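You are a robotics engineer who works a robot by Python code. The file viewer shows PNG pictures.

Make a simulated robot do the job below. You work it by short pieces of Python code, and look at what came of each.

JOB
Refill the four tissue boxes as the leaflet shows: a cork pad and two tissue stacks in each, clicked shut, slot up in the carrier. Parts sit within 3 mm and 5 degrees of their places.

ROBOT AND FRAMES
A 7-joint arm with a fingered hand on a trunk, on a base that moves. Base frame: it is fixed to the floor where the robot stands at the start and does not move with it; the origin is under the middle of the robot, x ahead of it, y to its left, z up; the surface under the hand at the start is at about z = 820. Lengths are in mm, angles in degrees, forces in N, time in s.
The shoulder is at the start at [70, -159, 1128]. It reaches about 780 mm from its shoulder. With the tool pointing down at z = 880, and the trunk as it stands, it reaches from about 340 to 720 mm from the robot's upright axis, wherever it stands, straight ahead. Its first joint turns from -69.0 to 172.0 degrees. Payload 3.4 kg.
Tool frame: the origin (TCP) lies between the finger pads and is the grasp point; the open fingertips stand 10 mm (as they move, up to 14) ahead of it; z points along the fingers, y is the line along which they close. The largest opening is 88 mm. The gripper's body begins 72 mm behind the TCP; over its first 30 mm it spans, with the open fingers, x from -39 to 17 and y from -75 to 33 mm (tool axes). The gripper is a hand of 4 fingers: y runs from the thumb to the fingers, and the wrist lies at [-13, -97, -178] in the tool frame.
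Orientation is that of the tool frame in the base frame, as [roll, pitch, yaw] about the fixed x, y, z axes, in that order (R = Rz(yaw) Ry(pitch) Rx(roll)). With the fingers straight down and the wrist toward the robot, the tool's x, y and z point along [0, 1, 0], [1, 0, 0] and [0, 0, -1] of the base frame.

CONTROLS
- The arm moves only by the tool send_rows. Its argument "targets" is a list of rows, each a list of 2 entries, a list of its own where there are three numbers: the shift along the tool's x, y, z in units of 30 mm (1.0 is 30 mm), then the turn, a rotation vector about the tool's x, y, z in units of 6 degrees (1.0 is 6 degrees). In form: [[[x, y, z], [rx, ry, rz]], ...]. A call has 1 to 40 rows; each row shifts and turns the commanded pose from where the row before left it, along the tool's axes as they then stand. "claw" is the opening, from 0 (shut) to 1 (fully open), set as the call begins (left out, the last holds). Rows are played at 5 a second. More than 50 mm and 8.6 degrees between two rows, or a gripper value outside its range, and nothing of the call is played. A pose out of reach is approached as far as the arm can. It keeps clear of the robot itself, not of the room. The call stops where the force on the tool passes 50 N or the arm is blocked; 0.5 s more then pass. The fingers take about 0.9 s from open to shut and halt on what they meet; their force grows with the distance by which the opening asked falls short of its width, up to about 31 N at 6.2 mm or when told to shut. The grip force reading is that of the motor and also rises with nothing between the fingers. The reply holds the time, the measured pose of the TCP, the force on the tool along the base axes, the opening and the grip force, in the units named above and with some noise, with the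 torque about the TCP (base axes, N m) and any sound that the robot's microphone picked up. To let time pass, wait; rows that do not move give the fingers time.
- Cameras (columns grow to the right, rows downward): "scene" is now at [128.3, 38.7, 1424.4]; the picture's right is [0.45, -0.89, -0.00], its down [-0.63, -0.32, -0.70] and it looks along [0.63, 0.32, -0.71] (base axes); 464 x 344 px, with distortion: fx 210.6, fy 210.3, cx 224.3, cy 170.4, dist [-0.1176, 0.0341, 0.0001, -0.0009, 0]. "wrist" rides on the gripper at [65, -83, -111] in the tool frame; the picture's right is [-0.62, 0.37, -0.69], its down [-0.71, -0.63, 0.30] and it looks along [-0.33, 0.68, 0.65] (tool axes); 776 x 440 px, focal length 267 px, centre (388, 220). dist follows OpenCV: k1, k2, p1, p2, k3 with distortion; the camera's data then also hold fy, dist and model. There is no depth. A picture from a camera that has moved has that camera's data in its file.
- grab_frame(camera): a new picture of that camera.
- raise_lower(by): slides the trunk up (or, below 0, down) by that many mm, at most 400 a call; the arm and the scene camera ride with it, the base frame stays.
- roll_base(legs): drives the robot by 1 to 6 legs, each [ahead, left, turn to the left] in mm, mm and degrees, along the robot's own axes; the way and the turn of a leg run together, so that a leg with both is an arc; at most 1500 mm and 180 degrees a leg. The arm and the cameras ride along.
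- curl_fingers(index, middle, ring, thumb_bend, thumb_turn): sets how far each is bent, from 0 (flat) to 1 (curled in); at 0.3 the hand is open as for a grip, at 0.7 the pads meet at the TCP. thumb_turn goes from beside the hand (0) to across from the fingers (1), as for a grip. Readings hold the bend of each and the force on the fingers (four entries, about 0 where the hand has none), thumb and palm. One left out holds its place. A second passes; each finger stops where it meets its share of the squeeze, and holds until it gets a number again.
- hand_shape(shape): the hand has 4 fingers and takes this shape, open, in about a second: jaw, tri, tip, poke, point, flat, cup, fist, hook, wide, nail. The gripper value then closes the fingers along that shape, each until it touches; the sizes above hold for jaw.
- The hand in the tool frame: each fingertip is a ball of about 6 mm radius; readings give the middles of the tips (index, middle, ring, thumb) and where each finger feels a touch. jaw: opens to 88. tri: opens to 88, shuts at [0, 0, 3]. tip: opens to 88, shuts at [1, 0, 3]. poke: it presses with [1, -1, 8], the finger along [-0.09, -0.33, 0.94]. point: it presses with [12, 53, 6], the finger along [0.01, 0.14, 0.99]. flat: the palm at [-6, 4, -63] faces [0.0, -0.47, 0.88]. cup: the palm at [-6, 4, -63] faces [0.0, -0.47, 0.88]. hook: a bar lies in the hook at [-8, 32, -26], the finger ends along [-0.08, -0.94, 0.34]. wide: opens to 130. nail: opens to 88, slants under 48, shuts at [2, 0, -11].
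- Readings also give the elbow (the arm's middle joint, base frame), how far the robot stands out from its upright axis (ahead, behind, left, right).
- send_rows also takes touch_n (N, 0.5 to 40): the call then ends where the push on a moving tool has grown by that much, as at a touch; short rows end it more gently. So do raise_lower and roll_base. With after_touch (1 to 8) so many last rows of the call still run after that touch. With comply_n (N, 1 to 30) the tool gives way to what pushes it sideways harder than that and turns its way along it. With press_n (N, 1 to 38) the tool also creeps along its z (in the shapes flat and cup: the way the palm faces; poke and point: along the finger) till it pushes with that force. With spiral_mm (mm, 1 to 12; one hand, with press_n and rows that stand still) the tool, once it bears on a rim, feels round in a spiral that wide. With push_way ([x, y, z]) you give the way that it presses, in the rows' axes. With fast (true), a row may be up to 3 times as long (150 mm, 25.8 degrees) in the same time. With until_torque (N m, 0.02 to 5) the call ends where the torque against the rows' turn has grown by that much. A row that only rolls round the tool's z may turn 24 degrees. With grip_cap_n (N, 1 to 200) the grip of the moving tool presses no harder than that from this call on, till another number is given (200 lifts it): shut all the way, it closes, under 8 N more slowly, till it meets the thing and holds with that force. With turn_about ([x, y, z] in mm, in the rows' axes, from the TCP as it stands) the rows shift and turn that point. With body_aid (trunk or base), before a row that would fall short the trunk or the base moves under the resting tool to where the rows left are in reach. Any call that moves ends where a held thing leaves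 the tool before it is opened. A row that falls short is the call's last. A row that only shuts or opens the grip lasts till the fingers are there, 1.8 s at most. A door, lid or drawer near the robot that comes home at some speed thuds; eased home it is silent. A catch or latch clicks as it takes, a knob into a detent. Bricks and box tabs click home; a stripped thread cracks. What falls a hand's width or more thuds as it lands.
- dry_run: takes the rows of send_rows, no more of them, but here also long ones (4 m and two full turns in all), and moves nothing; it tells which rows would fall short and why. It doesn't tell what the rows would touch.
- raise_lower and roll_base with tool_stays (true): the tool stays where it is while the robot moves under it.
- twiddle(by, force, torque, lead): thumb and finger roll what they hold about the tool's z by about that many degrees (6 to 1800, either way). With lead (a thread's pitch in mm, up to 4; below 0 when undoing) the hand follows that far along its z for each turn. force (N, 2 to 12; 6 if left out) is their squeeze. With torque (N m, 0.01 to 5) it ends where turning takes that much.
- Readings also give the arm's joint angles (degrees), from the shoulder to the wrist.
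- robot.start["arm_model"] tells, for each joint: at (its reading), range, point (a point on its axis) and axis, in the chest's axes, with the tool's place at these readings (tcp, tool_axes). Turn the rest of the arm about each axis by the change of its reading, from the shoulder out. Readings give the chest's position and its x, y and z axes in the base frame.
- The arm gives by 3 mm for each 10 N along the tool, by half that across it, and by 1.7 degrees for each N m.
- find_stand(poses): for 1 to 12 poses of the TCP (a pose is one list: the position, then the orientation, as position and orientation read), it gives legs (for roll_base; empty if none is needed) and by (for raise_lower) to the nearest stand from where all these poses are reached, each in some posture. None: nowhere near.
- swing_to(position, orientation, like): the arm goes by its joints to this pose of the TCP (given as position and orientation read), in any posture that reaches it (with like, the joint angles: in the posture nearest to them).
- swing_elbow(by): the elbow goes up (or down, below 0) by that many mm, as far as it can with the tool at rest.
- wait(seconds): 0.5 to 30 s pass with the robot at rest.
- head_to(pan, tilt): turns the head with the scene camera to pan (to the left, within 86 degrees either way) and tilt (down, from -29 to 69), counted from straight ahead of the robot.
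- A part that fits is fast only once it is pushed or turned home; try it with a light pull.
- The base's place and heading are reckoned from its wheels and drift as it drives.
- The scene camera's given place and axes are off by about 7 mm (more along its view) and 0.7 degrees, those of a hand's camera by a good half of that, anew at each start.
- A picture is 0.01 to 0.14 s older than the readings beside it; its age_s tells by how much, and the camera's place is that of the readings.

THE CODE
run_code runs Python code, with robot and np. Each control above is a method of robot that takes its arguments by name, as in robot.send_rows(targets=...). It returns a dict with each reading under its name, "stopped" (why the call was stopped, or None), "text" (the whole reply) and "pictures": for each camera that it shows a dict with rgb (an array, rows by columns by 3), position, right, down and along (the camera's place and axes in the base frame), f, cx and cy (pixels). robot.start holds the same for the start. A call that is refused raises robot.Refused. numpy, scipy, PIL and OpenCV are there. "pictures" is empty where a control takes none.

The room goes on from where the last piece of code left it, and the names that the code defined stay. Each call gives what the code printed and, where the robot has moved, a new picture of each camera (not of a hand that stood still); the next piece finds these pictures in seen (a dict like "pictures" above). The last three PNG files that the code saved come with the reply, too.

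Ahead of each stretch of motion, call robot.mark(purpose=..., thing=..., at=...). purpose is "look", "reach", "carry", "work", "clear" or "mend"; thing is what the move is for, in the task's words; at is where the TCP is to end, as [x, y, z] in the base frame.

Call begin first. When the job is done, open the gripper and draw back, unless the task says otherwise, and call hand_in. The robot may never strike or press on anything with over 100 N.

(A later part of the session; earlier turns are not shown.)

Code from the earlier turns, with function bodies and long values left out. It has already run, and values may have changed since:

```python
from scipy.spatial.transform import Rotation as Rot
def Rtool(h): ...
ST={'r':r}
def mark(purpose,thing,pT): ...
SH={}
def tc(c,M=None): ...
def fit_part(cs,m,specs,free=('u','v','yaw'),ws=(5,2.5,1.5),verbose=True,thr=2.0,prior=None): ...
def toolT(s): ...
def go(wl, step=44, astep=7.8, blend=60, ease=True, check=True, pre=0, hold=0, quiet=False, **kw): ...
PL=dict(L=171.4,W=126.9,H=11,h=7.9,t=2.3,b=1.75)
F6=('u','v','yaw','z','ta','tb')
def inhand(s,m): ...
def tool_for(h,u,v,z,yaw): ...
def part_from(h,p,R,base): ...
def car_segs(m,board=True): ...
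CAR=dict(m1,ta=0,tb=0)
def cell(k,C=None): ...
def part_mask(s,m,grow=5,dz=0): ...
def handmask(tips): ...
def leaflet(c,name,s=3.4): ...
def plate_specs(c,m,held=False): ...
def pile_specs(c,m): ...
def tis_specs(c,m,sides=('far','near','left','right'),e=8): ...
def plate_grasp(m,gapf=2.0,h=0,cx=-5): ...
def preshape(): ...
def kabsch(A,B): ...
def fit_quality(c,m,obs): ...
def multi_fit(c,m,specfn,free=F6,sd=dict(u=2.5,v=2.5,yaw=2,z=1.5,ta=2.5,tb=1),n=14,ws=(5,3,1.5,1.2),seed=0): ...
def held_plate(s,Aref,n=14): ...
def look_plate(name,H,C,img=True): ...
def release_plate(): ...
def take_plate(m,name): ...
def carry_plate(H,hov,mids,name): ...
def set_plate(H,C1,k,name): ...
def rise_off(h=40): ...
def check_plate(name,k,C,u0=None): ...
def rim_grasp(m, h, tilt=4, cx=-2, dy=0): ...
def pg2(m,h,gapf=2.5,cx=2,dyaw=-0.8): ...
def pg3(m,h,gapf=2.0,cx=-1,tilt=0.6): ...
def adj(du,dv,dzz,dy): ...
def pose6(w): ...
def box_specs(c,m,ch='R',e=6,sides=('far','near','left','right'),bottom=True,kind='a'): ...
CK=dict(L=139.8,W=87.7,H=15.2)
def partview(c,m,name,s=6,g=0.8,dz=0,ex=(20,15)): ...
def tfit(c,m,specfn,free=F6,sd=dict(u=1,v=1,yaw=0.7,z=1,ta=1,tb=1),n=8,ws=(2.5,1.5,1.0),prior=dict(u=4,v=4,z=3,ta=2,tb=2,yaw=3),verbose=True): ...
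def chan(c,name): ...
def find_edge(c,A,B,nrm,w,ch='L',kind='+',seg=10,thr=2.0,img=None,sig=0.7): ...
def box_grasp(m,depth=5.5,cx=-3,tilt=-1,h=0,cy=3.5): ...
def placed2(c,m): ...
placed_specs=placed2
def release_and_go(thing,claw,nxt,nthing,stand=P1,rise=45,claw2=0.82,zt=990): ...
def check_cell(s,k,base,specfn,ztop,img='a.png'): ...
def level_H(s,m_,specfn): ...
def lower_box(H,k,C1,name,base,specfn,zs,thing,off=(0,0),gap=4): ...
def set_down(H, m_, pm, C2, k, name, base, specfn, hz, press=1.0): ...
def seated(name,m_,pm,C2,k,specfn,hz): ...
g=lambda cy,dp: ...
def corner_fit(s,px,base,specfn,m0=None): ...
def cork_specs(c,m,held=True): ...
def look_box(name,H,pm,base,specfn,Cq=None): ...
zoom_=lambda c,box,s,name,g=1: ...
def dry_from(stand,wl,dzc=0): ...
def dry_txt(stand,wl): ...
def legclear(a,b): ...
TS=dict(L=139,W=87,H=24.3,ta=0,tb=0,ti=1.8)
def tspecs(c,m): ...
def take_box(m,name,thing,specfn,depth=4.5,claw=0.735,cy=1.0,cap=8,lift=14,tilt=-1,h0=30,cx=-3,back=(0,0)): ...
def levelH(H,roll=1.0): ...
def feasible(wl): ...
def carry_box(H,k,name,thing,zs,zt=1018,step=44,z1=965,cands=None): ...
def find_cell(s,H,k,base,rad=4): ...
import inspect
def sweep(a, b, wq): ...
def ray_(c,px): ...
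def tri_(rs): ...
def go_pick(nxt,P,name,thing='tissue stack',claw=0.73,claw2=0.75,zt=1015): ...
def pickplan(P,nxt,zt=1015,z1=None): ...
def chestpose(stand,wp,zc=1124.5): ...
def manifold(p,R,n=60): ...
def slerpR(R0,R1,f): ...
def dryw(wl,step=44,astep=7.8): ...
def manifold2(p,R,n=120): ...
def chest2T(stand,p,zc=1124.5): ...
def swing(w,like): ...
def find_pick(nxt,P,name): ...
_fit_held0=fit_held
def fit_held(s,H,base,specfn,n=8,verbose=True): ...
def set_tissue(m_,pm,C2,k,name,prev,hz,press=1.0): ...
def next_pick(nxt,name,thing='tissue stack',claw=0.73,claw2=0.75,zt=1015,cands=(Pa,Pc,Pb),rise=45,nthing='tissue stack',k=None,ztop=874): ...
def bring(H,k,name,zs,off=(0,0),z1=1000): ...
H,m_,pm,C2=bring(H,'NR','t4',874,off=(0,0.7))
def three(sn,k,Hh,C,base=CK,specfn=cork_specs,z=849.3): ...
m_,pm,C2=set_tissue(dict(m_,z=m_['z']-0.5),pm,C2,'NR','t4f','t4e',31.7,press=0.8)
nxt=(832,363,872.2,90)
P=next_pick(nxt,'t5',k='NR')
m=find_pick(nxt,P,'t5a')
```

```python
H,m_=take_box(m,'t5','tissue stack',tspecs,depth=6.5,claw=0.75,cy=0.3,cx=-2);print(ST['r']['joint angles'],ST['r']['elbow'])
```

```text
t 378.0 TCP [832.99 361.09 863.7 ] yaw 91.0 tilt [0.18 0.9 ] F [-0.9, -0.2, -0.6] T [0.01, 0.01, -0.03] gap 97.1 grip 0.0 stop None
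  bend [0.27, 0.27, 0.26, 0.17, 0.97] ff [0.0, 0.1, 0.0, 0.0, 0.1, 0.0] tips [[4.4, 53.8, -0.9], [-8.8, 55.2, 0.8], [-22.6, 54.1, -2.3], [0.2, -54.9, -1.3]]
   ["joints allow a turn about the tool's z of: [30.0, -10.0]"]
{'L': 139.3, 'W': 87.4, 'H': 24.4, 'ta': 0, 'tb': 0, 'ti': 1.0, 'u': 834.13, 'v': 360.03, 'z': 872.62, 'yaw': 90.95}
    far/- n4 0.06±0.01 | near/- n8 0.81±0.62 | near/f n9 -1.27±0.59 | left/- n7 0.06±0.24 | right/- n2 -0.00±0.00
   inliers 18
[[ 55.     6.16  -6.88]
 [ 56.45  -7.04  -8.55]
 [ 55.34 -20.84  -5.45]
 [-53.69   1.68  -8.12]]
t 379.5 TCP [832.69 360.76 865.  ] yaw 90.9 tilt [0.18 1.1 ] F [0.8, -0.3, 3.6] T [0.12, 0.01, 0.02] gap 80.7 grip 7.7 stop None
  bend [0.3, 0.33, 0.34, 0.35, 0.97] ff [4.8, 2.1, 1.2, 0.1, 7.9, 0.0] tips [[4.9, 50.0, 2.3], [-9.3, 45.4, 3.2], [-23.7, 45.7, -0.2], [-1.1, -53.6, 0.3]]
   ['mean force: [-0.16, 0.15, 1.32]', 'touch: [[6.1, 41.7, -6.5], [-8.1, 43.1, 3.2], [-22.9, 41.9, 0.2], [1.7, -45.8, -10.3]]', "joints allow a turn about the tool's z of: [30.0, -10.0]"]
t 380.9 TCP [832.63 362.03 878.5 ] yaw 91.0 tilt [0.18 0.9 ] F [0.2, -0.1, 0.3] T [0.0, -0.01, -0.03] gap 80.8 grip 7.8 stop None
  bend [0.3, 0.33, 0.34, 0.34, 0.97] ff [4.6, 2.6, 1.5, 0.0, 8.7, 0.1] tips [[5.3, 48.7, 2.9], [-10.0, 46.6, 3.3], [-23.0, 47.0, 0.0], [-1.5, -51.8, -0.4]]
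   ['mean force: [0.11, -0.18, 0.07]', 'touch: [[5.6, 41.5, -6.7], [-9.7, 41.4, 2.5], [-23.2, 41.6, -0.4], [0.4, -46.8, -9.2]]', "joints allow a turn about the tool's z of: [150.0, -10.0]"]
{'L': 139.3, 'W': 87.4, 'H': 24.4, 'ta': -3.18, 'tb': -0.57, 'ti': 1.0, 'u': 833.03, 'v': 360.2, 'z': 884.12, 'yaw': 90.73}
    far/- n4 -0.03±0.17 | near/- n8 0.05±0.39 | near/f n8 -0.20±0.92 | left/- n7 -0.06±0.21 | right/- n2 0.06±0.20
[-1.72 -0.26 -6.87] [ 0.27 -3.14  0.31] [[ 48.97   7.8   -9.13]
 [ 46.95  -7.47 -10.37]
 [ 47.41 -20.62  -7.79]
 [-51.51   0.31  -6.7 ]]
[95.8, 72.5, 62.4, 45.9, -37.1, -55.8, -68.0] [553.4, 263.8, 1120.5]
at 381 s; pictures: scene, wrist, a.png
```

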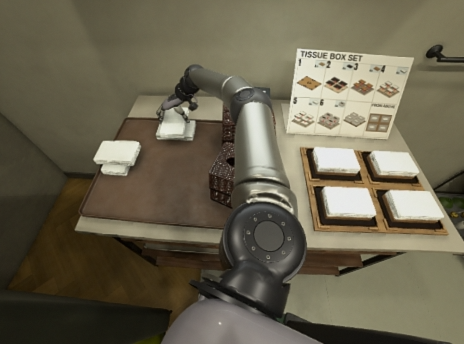

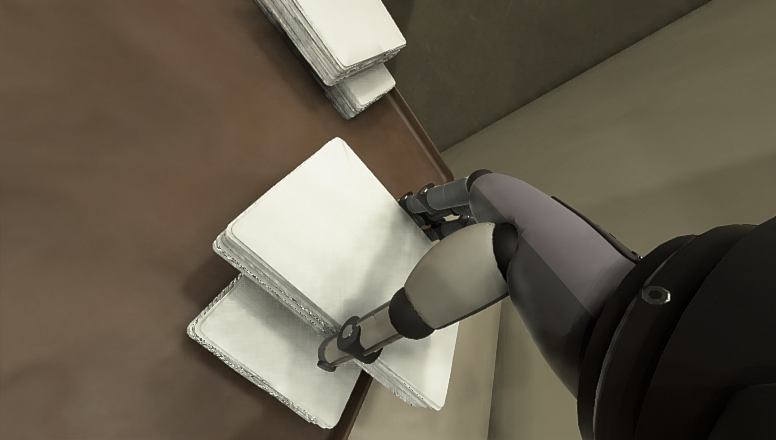

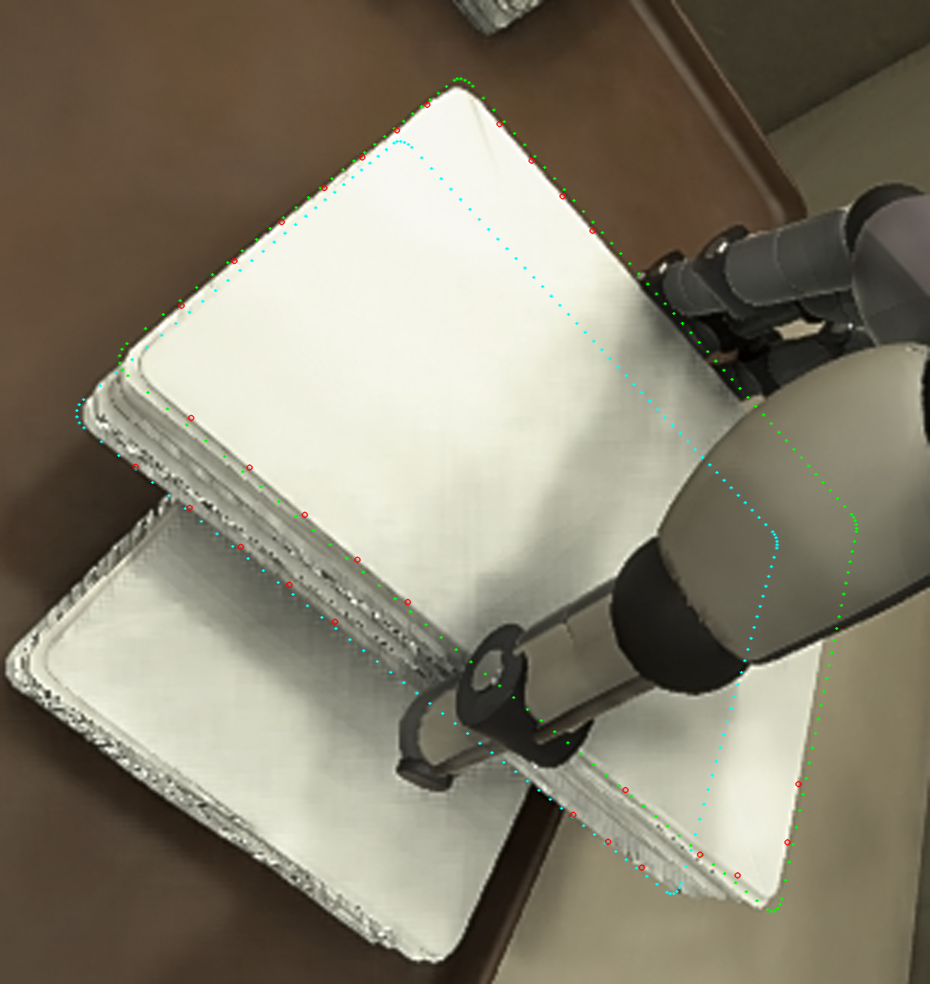

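```python
H,m_,pm,C2=bring(H,'FL','t5',898.4,off=(-0.9,0))
```

```text
(30, -130, 30) [ 717.1   444.7  1011.14] 37.18065575835191
t 383.4 TCP [ 718.33  445.75 1012.8 ] yaw 37.3 tilt [0.61 0.84] F [0.2, 0.7, -0.1] T [-0.02, -0.02, -0.01] gap 80.6 grip 8.7 stop None
  bend [0.3, 0.33, 0.33, 0.35, 0.97] ff [5.2, 2.7, 0.8, 0.0, 9.0, 0.1] tips [[5.3, 48.7, 2.9], [-10.0, 46.6, 3.3], [-23.1, 46.8, 0.5], [-0.6, -51.9, 0.8]]
   ['touch: [[6.7, 42.5, -4.9], [-10.4, 41.6, 2.4], [-22.9, 41.5, -0.9], [0.0, -45.9, -9.3]]', "joints allow a turn about the tool's z of: [120.0, -110.0]"]
base [  29.59 -132.75   30.6 ] stop None
t 385.9 TCP [ 694.46 -195.66 1012.3 ] yaw 0.6 tilt [1.   0.11] F [0.9, 0.2, -0.4] T [-0.01, 0.0, 0.02] gap 81.2 grip 8.0 stop None
   ['touch: [[5.5, 43.4, -5.0], [-9.2, 42.1, 3.9], [-23.5, 42.0, 1.3], [-0.3, -44.9, -8.9]]']
[4.9, 2.4, 0.8, 0.0, 8.6, 0.0] [[5.3, 48.7, 2.9], [-8.6, 45.8, 3.7], [-23.1, 46.8, 0.5], [-1.4, -52.1, -0.5]] [0.3, 0.33, 0.33, 0.35, 0.97]
[125.4, 74.5, 59.8, 95.7, -110.7, -69.0, 54.3]
carrier 26 608.85 -311.29 -0.59
{'L': 139.3, 'W': 87.4, 'H': 24.4, 'ta': -6.32, 'tb': -4.32, 'ti': 1.0, 'u': 695.46, 'v': -196.74, 'z': 1017.18, 'yaw': -0.99}
    far/- n3 -0.66±0.58 | near/- n9 0.10±0.18 | near/f n8 -0.10±0.52 | left/- n7 -0.02±0.89 | right/- n2 1.02±0.99
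[-0.66  2.12 -4.03]
Traceback (most recent call last):
  File "code190", line 1, in <module>
    H,m_,pm,C2=bring(H,'FL','t5',898.4,off=(-0.9,0))
               ~~~~~^^^^^^^^^^^^^^^^^^^^^^^^^^^^^^^^
  File "code185", line 7, in bring
    assert abs(C1['u']-CAR['u'])<8 and abs(C1['v']-CAR['v'])<8 and abs(m_['ta'])<6 and np.linalg.norm(inhand(s,m_)[0]-H[0])<3
           ^^^^^^^^^^^^^^^^^^^^^^^^^^^^^^^^^^^^^^^^^^^^^^^^^^^^^^^^^^^^^^^^^^^^^^^^^^^^^^^^^^^^^^^^^^^^^^^^^^^^^^^^^^^^^^^^^^
AssertionError
at 386 s; pictures: scene, wrist, b.png
```

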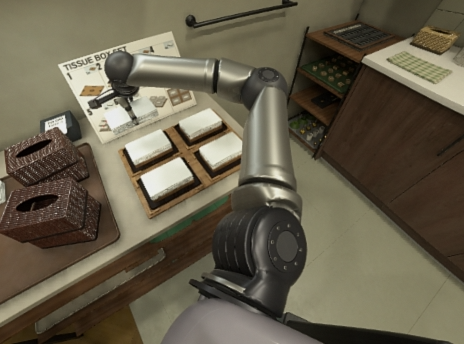

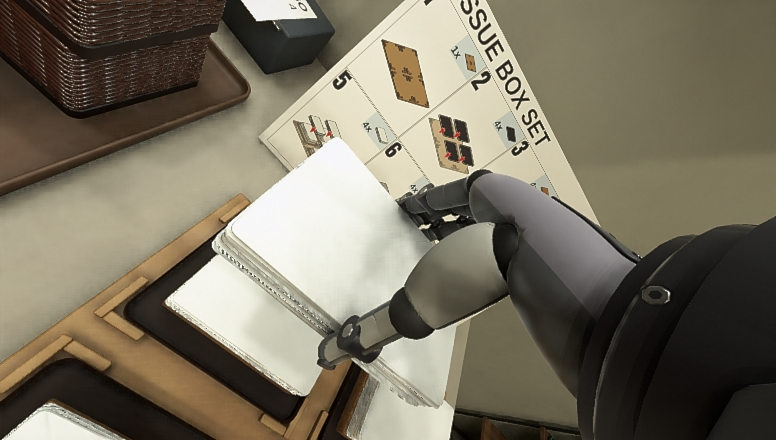

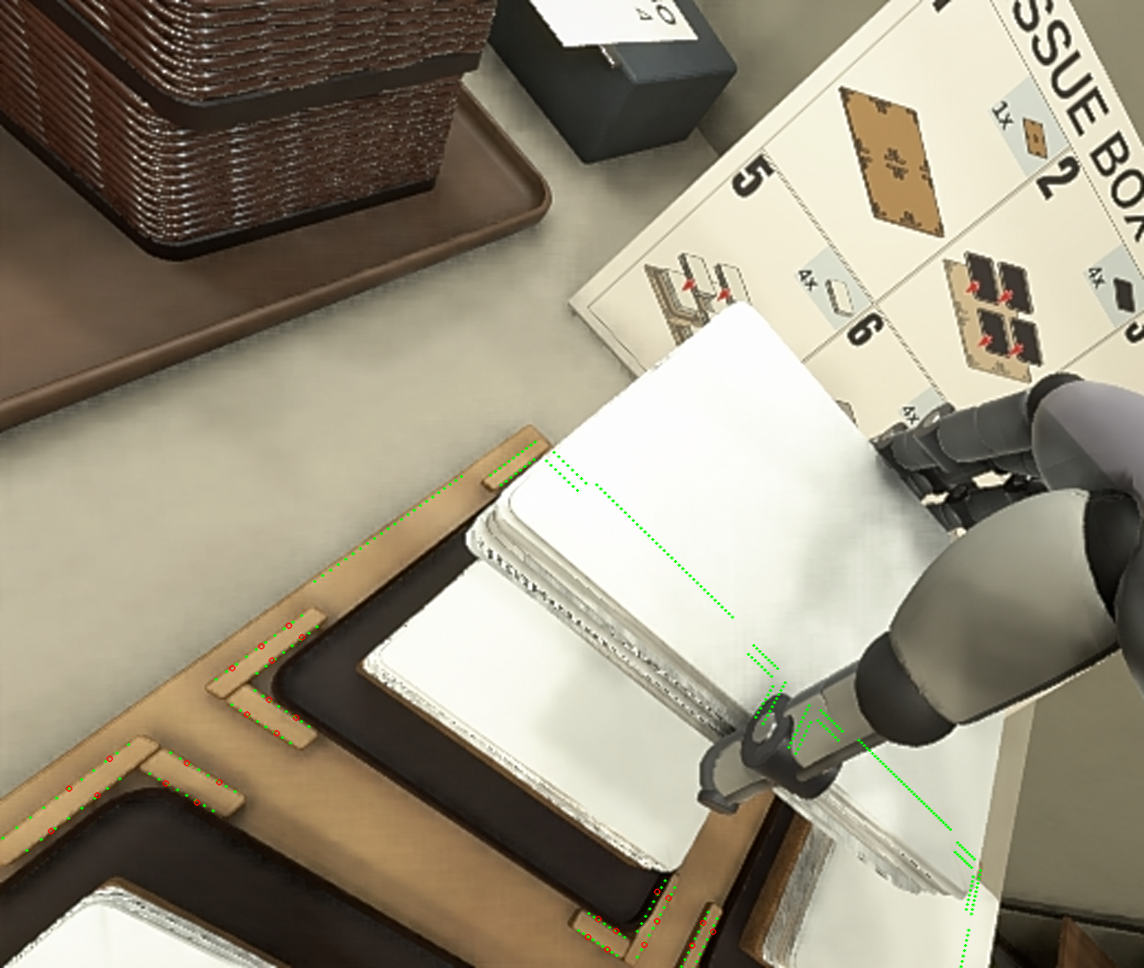

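```python
def fit_held(s,H,base,specfn,n=8,verbose=True):
    if specfn is not tspecs: return _fit_held0(s,H,base,specfn,n,verbose)
    c=tc(s);m0=part_from(H,*toolT(s),base);best=None
    if TIGHT[0]:
        m_,obs=fit_part(c,m0,tspecs(c,m0),free=F6,ws=(2.0,1.5,1.2),prior=dict(u=1,v=1,z=0.4,ta=0.6,tb=0.3,yaw=0.6),verbose=verbose);return m_,obs,c
    for ta in (0,-2,-4,2):
        mi=dict(m0,ta=m0['ta']+ta)
        m_,obs=fit_part(c,mi,tspecs(c,mi),free=F6,ws=(6,4,2,1.5),prior=dict(u=5,v=5,z=1.5,ta=2,tb=1,yaw=3),verbose=False)
        q=fit_quality(c,m_,obs)+3*any(o[1][0]=='right' for o in obs)-0.3*(m_['z']-m0['z'])**2
        if best is None or q>best[0]: best=(q,m_,obs)
    m_,obs=fit_part(c,best[1],tspecs(c,best[1]),free=F6,ws=(1.5,),prior=dict(u=5,v=5,z=1.5,ta=2,tb=1,yaw=3),verbose=verbose)
    return m_,obs,c
TIGHT=[True]
print(H[0],Rot.from_matrix(H[1]@Rtool(0)).as_rotvec(degrees=True))
def bring2(H,k,name,zs,off=(0,0),z1=1000,skip=False):
    Hc=H
    s=SH[name+'d'] if skip else carry_box(levelH(H),k,name+'d','tissue stack',zs,z1=z1)
    C1=find_cell(s,H,k,TS);TIGHT[0]=True
    m_,obs,c=fit_held(s,Hc,TS,tspecs);Hc=inhand(s,m_);print(Hc[0],fit_quality(c,m_,obs))
    assert abs(C1['u']-CAR['u'])<8 and abs(C1['v']-CAR['v'])<8 and fit_quality(c,m_,obs)>=14
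    CAR.update(u=C1['u'],v=C1['v'],yaw=C1['yaw'])
    k2,p2=three(name+'d',k,Hc,CAR,TS,tspecs,874)
    Hl=inhand(s,dict(m_,tb=m_['tb']+1.2,ta=0.8*m_['ta'],yaw=m_['yaw']+0.4))
    u,v,y=cell(k,C1);u+=off[0];v+=off[1]
    w=tool_for(Hl,u,v,zs+5,y);mark('carry','tissue stack',w[0]-[0,0,5])
    r=go([tool_for(Hl,u,v,zs+30,y),w],step=34,blend=20,hold=1);assert not r['stopped']
    H,m_,pm,C2=look_box(name+'e',Hc,dict(PL,u=u,v=v,z=842,yaw=y,ta=0,tb=0),TS,tspecs,C1);TIGHT[0]=False
    print(H[0],cell(k,C2))
    return H,m_,pm,C2
H,m_,pm,C2=bring2(H,'FL','t5',898.4,off=(-0.9,0),skip=True)
```

```text
[-1.72 -0.26 -6.87] [ 0.27 -3.14  0.31]
carrier 26 608.85 -311.29 -0.59
{'L': 139.3, 'W': 87.4, 'H': 24.4, 'ta': -2.99, 'tb': -0.74, 'ti': 1.0, 'u': 693.75, 'v': -197.46, 'z': 1018.93, 'yaw': 0.16}
    far/- n4 -0.21±0.31 | near/- n5 0.44±1.12 | near/f n9 -0.13±0.64 | left/- n7 -0.06±0.30 | right/- n2 0.28±0.35
[-1.36  0.43 -5.81] 19
{'L': 139.3, 'W': 87.4, 'H': 24.4, 'ta': 0, 'tb': 0, 'ti': 1.0, 'u': 688.59, 'v': -206.68, 'z': 874, 'yaw': -0.23}
    near/- n13 0.01±0.20 | near/f n8 0.01±0.20 | left/- n3 0.00±0.04
   inliers 24
plate-cell -1.85 -0.60  lower-cell -1.66 0.17 yaw 0.36
t 387.5 TCP [ 690.24 -205.59  897.8 ] yaw -0.3 tilt [1.51 2.39] F [0.5, 0.6, -0.1] T [-0.02, -0.01, 0.02] gap 81.1 grip 7.8 stop None
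  bend [0.3, 0.33, 0.33, 0.35, 0.97] ff [5.3, 2.3, 0.7, 0.0, 8.9, 0.1] tips [[5.3, 48.7, 2.9], [-8.6, 45.8, 3.7], [-23.1, 46.8, 0.5], [0.0, -52.3, 0.8]]
   ['touch: [[5.8, 42.6, -5.3], [-8.5, 42.1, 4.0], [-23.2, 42.1, 1.3], [0.3, -44.7, -8.2]]', "joints allow a turn about the tool's z of: [130.0, -120.0]"]
{'L': 139.3, 'W': 87.4, 'H': 24.4, 'ta': -1.11, 'tb': -1.03, 'ti': 1.0, 'u': 689.41, 'v': -205.37, 'z': 902.47, 'yaw': -1.28}
    far/- n4 -0.17±0.27 | near/- n8 0.13±0.52 | near/f n8 -0.15±0.56 | left/- n7 -0.11±0.31 | right/- n2 0.28±0.31
{'u': 609.37, 'v': -310.31, 'z': 836.15} n 20 mad 0.14
    {'ui': (4, 0.1), 'uo': (4, 0.17), 'vi': (5, -0.53), 'vo': (7, -0.08)}
{'L': 171.4, 'W': 126.9, 'H': 11, 'h': 7.9, 't': 2.3, 'b': 1.75, 'Hv': 9.2, 'u': 688.53, 'v': -206.49, 'z': 842.64, 'yaw': -0.66, 'ta': 0, 'tb': 0}
    near/- n13 -0.03±0.06 | right/- n1 -0.04±0.00 | right/+ n1 0.08±0.00 | left/+ n7 0.00±0.04 | right/+ n1 -0.02±0.00 | near/+ n11 0.04±0.03
   inliers 34
[-0.99  0.4  -5.8 ] (np.float64(690.7586468993264), np.float64(-205.8744114465165), -0.5874352377862248)
at 388 s; pictures: scene, wrist, b.png, a.png
```

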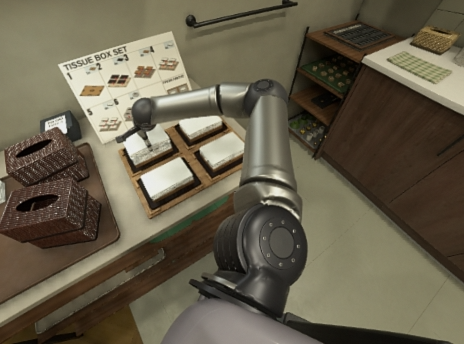

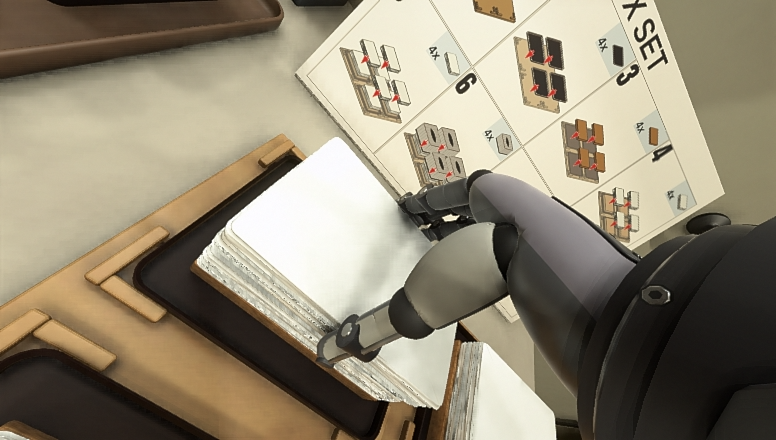

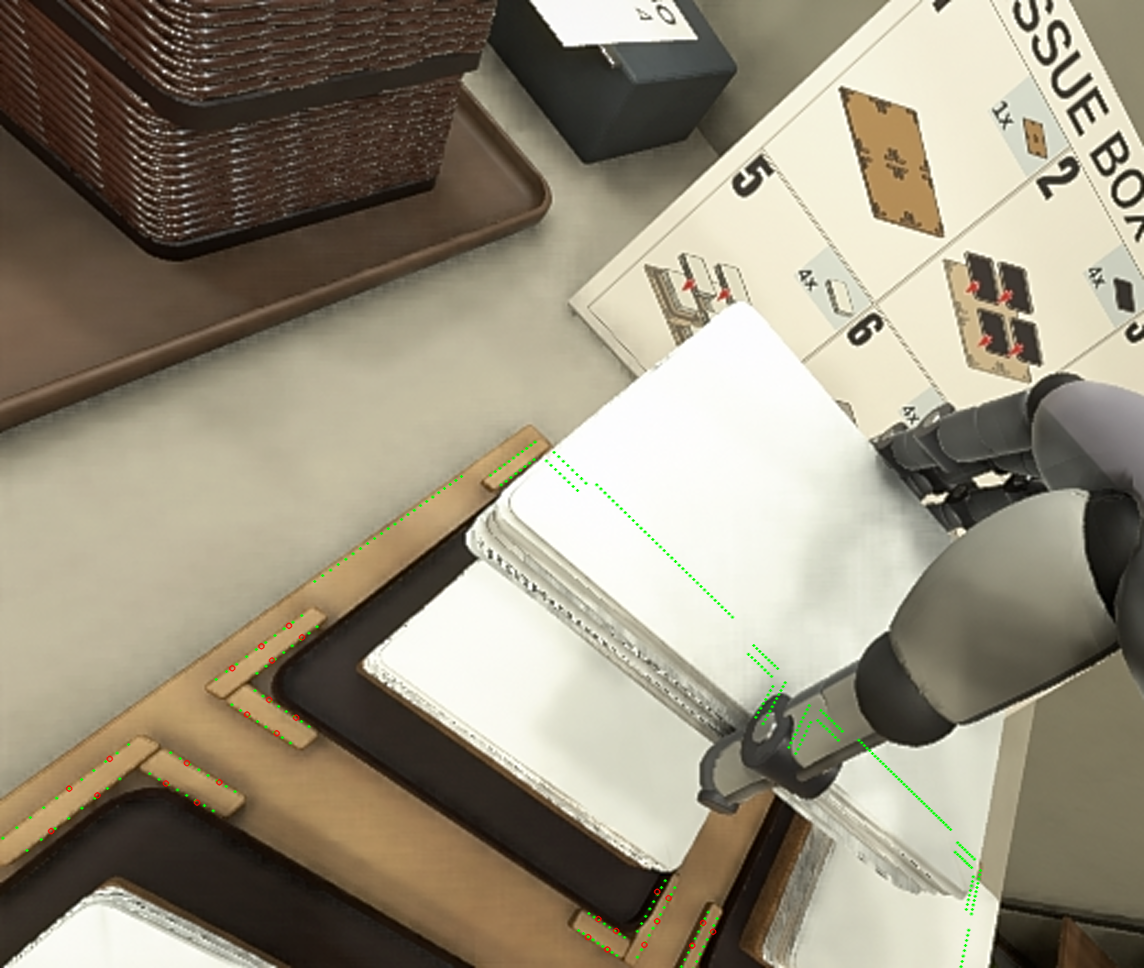

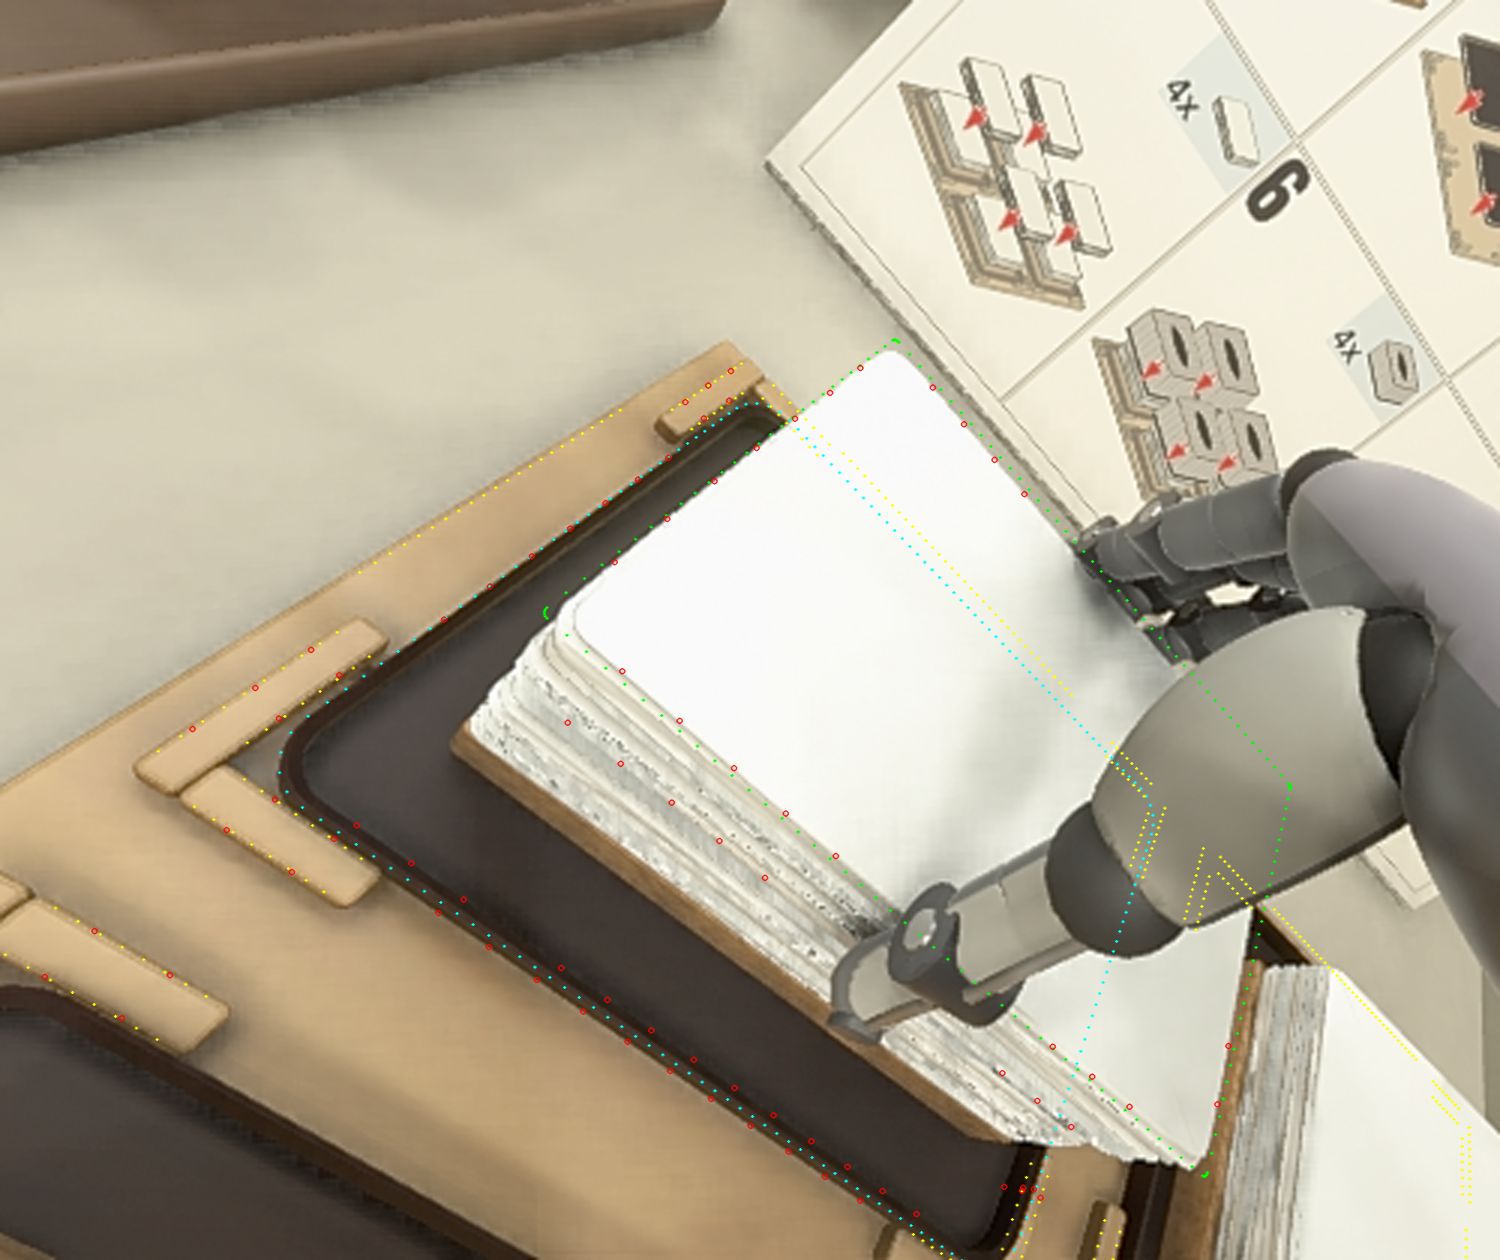

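```python
def set_tissue(m_,pm,C2,k,name,prev,hz,press=0.8,off=(-0.5,0)):
    cu,cv,cy=cell(k,C2);u=0.5*(cu+pm['u'])+off[0];v=0.5*(cv+pm['v'])+off[1];zs=pm['z']+hz
    Hh=inhand(SH[prev],dict(m_,tb=0,ta=0.8*m_['ta'],yaw=m_['yaw']+0.6))
    print('aim',u,v,zs,'now',m_['u'],m_['v'],m_['z'])
    y=0.5*(pm['yaw']+cy)
    w1=tool_for(Hh,u,v,zs-press+0.5*(m_['z']-zs+press),y);w2=tool_for(Hh,u,v,zs-press,y)
    r=go([w1,w2],step=3,astep=2,blend=1,hold=2)
    return seated(name,dict(m_,u=u,v=v),pm,C2,k,tspecs,hz)
m_,pm,C2=set_tissue(m_,pm,C2,'FL','t5f','t5e',56.1,off=(-0.5,0.2))
```

```text
aim 689.1421955568499 -205.97995373027163 898.7416195005546 now 689.4129336279755 -205.36772634722539 902.4677307499319
t 389.0 TCP [ 689.71 -206.38  893.2 ] yaw -0.4 tilt [1.52 3.39] F [-0.2, -0.6, 1.9] T [-0.03, -0.08, 0.03] gap 81.1 grip 7.9 stop None
  bend [0.3, 0.33, 0.33, 0.35, 0.97] ff [5.3, 2.4, 0.8, 0.1, 9.1, 0.0] tips [[6.2, 49.1, 1.8], [-8.6, 45.8, 3.7], [-23.1, 46.8, 0.5], [0.0, -52.3, 0.8]]
   ['mean force: [-0.1, 0.1, 0.73]', 'touch: [[5.7, 43.5, -5.3], [-8.9, 42.0, 4.3], [-23.4, 42.8, 1.4], [0.4, -45.1, -7.2]]', "joints allow a turn about the tool's z of: [130.0, -120.0]"]
{'L': 171.4, 'W': 126.9, 'H': 11, 'h': 7.9, 't': 2.3, 'b': 1.75, 'Hv': 9.2, 'u': 689.66, 'v': -207.05, 'z': 843.14, 'yaw': -0.6, 'ta': 0, 'tb': 0}
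    near/- n13 -0.02±0.05 | right/- n1 0.01±0.00 | left/+ n7 0.01±0.04 | near/+ n11 0.02±0.01
   inliers 32
{'u': 610.35, 'v': -310.8, 'z': 835.77} n 12 mad 0.10
    {'ui': (2, 1.09), 'uo': (4, 0.14), 'vo': (6, -0.01)}
{'L': 139.3, 'W': 87.4, 'H': 24.4, 'ta': 0, 'tb': 0, 'ti': 1.0, 'u': 690.36, 'v': -206.54, 'z': 898.4, 'yaw': -0.49}
    near/- n8 0.45±0.84 | near/f n8 -0.11±0.49 | left/- n7 0.08±0.26
   inliers 17
part-plate 0.57 0.38 yaw 0.10 | part-cell -1.38 -0.18
at 389 s; pictures: scene, wrist, a.png
```

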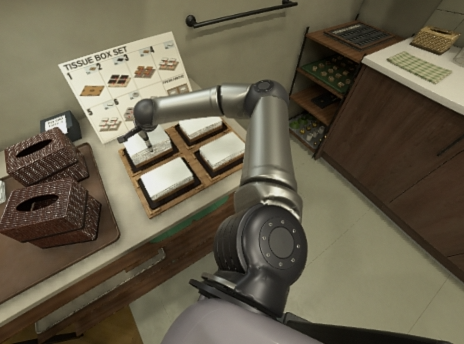

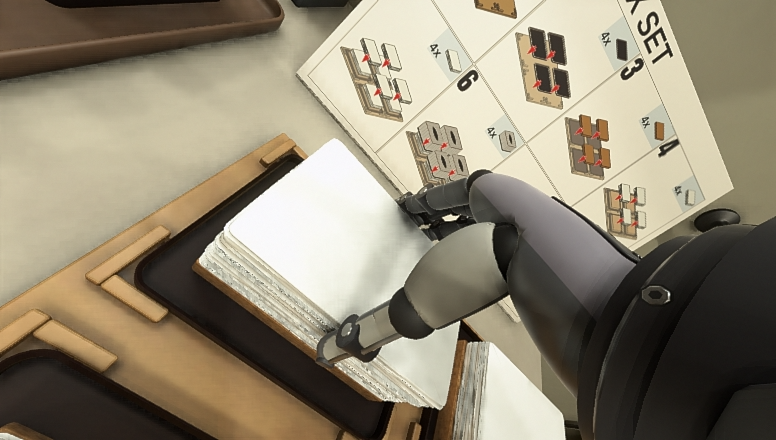

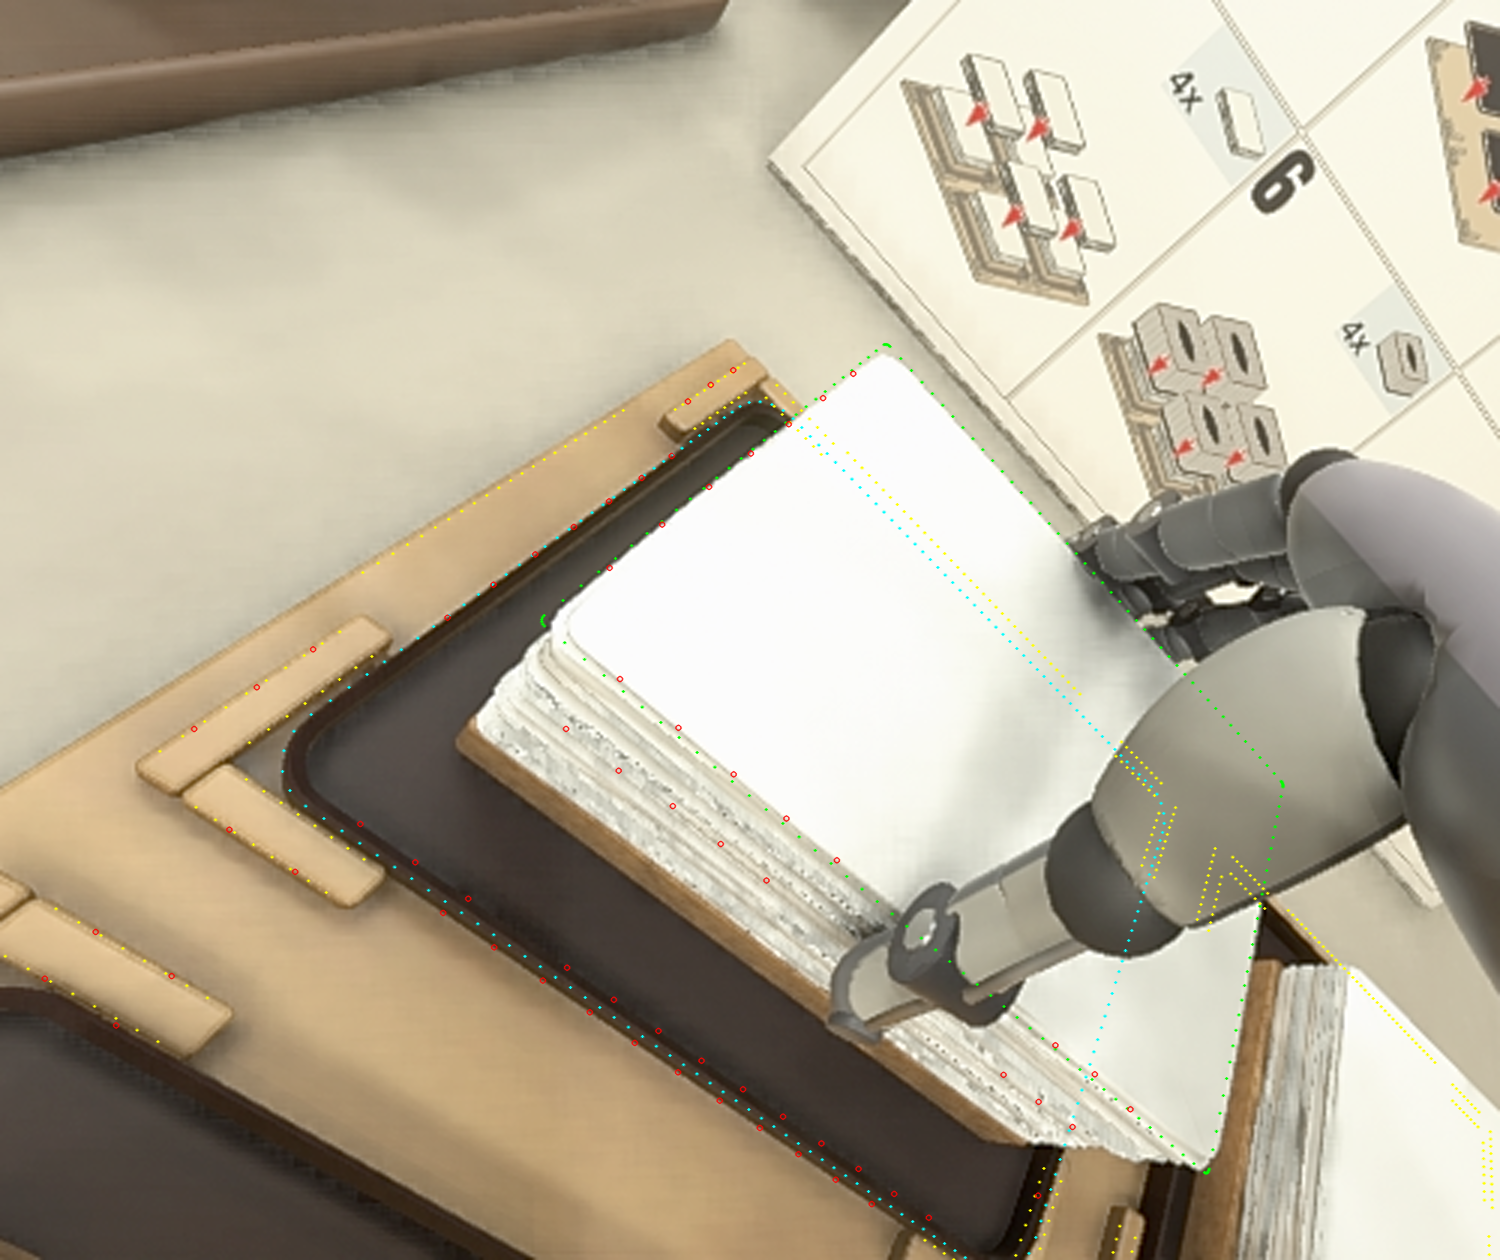

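```python
CAR.update(u=C2['u'],v=C2['v'])
nxt=(685,541,872.2,-1)
P=next_pick(nxt,'t6',k='FL',ztop=898.4)
m=find_pick(nxt,P,'t6a')
```

```text
t 391.4 TCP [ 689.83 -208.18  937.1 ] yaw -0.5 tilt [1.42 3.49] F [0.1, -0.2, 0.1] T [0.01, 0.0, 0.05] gap 97.2 grip 0.2 stop None
  bend [0.29, 0.28, 0.28, 0.2, 0.97] ff [0.1, 0.0, 0.1, 0.0, 0.0, 0.0] tips [[4.5, 52.9, 0.1], [-9.9, 53.5, 1.2], [-23.6, 52.9, -1.7], [-0.5, -54.2, -1.0]]
   ["joints allow a turn about the tool's z of: [130.0, -120.0]"]
{'L': 139.3, 'W': 87.4, 'H': 24.4, 'ta': 0, 'tb': 0, 'ti': 1.0, 'u': 690.61, 'v': -205.55, 'z': 898.4, 'yaw': -0.42}
    far/- n11 -0.06±0.20 | near/- n9 0.07±0.43 | near/f n1 -1.87±0.00 | left/- n7 0.02±0.17
   inliers 25
{'L': 171.4, 'W': 126.9, 'H': 11, 'h': 7.9, 't': 2.3, 'b': 1.75, 'Hv': 9.2, 'u': 689.09, 'v': -206.0, 'z': 842, 'yaw': -0.55, 'ta': 0, 'tb': 0}
    near/- n15 -0.04±0.02 | left/+ n7 -0.00±0.03 | near/+ n11 0.03±0.03
   inliers 33
offset from plate 1.5280180774560677 0.44846672716488456 0.13339509489474644
t 393.5 TCP [ 722.91 -107.15 1013.7 ] yaw -39.0 tilt [0.11 0.3 ] F [-0.4, -0.5, 0.2] T [0.0, 0.03, 0.02] gap 94.5 grip 0.1 stop None
  bend [0.26, 0.27, 0.26, 0.38, 0.97] ff [0.1, 0.1, 0.0, 0.0, 0.0, 0.0] tips [[5.4, 55.5, -0.2], [-9.0, 55.6, 0.8], [-23.3, 54.6, -2.5], [-0.1, -54.4, -1.6]]
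   ["joints allow a turn about the tool's z of: [40.0, -130.0]"]
(150, 100, 68) [115.7, 42.1, 59.1, 69.8, -105.0, -86.5, 94.3]
base [149.7  102.94  68.3 ] stop None
t 396.0 TCP [ 682.71  540.52 1013.9 ] yaw -1.4 tilt [0.  0.2] F [-0.3, 0.4, 1.0] T [0.0, -0.02, 0.0] gap 94.5 grip 0.0 stop None
{'L': 139.3, 'W': 87.4, 'H': 24.4, 'ta': 0, 'tb': 0, 'ti': 1.0, 'u': 684.48, 'v': 540.59, 'z': 872.2, 'yaw': -1.18}
    far/- n13 -0.06±0.16 | near/- n12 0.11±0.39 | near/f n6 -0.16±0.51 | left/- n7 -0.00±0.24
   inliers 35
at 396 s; pictures: scene, wrist, a.png
```

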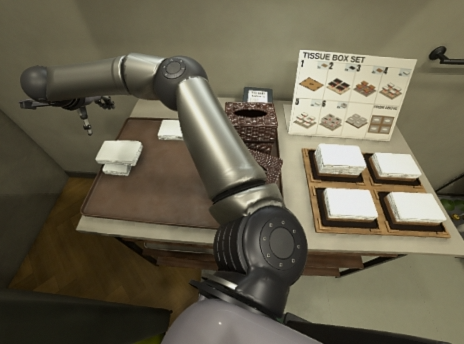

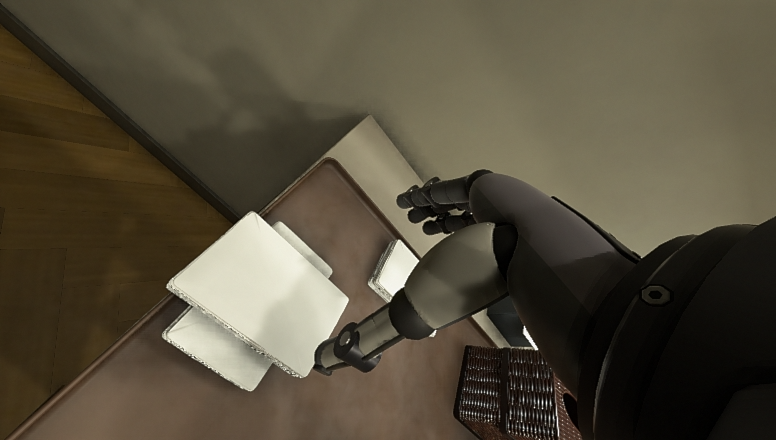

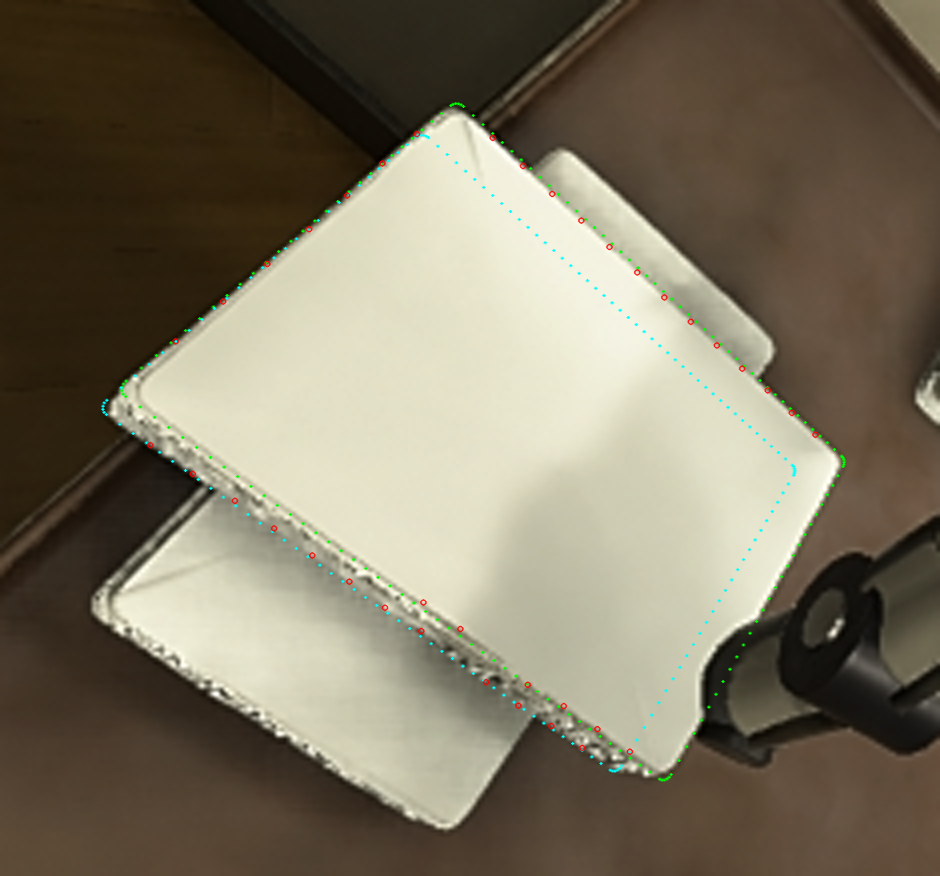

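```python
H,m_=take_box(m,'t6','tissue stack',tspecs,depth=6.2,claw=0.75,cy=0.8,cx=-2);print(ST['r']['joint angles'],ST['r']['elbow'])
```

```text
t 398.1 TCP [683.71 541.9  865.  ] yaw -1.4 tilt [0.81 0.38] F [0.1, -0.1, 0.1] T [0.02, -0.03, 0.02] gap 94.5 grip 0.1 stop None
  bend [0.26, 0.27, 0.26, 0.38, 0.97] ff [0.1, 0.0, 0.1, 0.0, 0.0, 0.0] tips [[5.4, 55.5, -0.2], [-9.0, 55.6, 0.8], [-23.3, 54.6, -2.5], [-0.1, -54.4, -1.6]]
   ["joints allow a turn about the tool's z of: [40.0, -70.0]"]
{'L': 139.3, 'W': 87.4, 'H': 24.4, 'ta': 0, 'tb': 0, 'ti': 1.0, 'u': 683.41, 'v': 540.41, 'z': 872.86, 'yaw': -0.98}
    far/- n4 0.19±0.05 | near/- n7 0.65±0.71 | near/f n9 -0.62±0.69 | left/- n7 -0.05±0.45 | right/- n2 -0.13±0.05
   inliers 17
[[ 55.13   6.78  -5.72]
 [ 55.15  -7.62  -6.81]
 [ 54.02 -21.93  -3.62]
 [-54.81   1.97  -5.79]]
t 399.3 TCP [683.29 542.23 865.5 ] yaw -1.3 tilt [0.81 0.28] F [0.5, 0.0, 1.8] T [0.04, 0.07, 0.02] gap 88.2 grip 7.6 stop None
  bend [0.29, 0.32, 0.32, 0.33, 0.97] ff [4.5, 2.0, 1.8, 0.0, 9.3, 0.1] tips [[4.5, 50.1, 1.6], [-8.7, 48.0, 4.3], [-24.0, 47.5, -0.3], [0.3, -51.3, 0.4]]
   ['mean force: [-0.02, -0.1, 0.54]', 'touch: [[6.8, 44.7, -5.7], [-9.0, 44.6, 3.8], [-22.6, 44.6, -0.2], [0.2, -43.7, -7.3]]', "joints allow a turn about the tool's z of: [40.0, -70.0]"]
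t 400.4 TCP [684.22 539.99 880.2 ] yaw -1.4 tilt [0.81 0.28] F [0.4, -0.3, -0.7] T [0.02, -0.02, -0.02] gap 88.1 grip 7.7 stop None
  bend [0.29, 0.32, 0.32, 0.34, 0.97] ff [4.4, 2.4, 2.0, 0.1, 8.7, 0.1] tips [[4.5, 50.1, 1.6], [-9.2, 48.3, 2.4], [-24.0, 47.5, -0.3], [0.3, -51.3, 0.4]]
   ['mean force: [-0.4, 0.03, -0.01]', 'touch: [[5.7, 44.0, -5.0], [-8.5, 44.1, 2.4], [-23.4, 44.0, -0.4], [1.0, -44.0, -5.6]]', "joints allow a turn about the tool's z of: [40.0, -130.0]"]
{'L': 139.3, 'W': 87.4, 'H': 24.4, 'ta': -1.53, 'tb': -1.42, 'ti': 1.0, 'u': 684.75, 'v': 540.79, 'z': 885.34, 'yaw': -1.87}
    far/- n4 -0.06±0.11 | near/- n8 0.07±0.32 | near/f n9 -0.13±0.60 | left/- n7 -0.10±0.63 | right/- n2 0.09±0.15
[-1.87  1.12 -5.47] [-0.53 -1.82  0.58] [[ 48.84   7.09  -7.31]
 [ 47.17  -6.59  -8.53]
 [ 46.55 -21.48  -6.29]
 [-52.49   1.81  -5.31]]
[102.9, 40.5, 53.5, 69.7, -109.6, -73.6, 105.5] [469.1, 394.1, 1158.8]
at 400 s; pictures: scene, wrist, a.png
```

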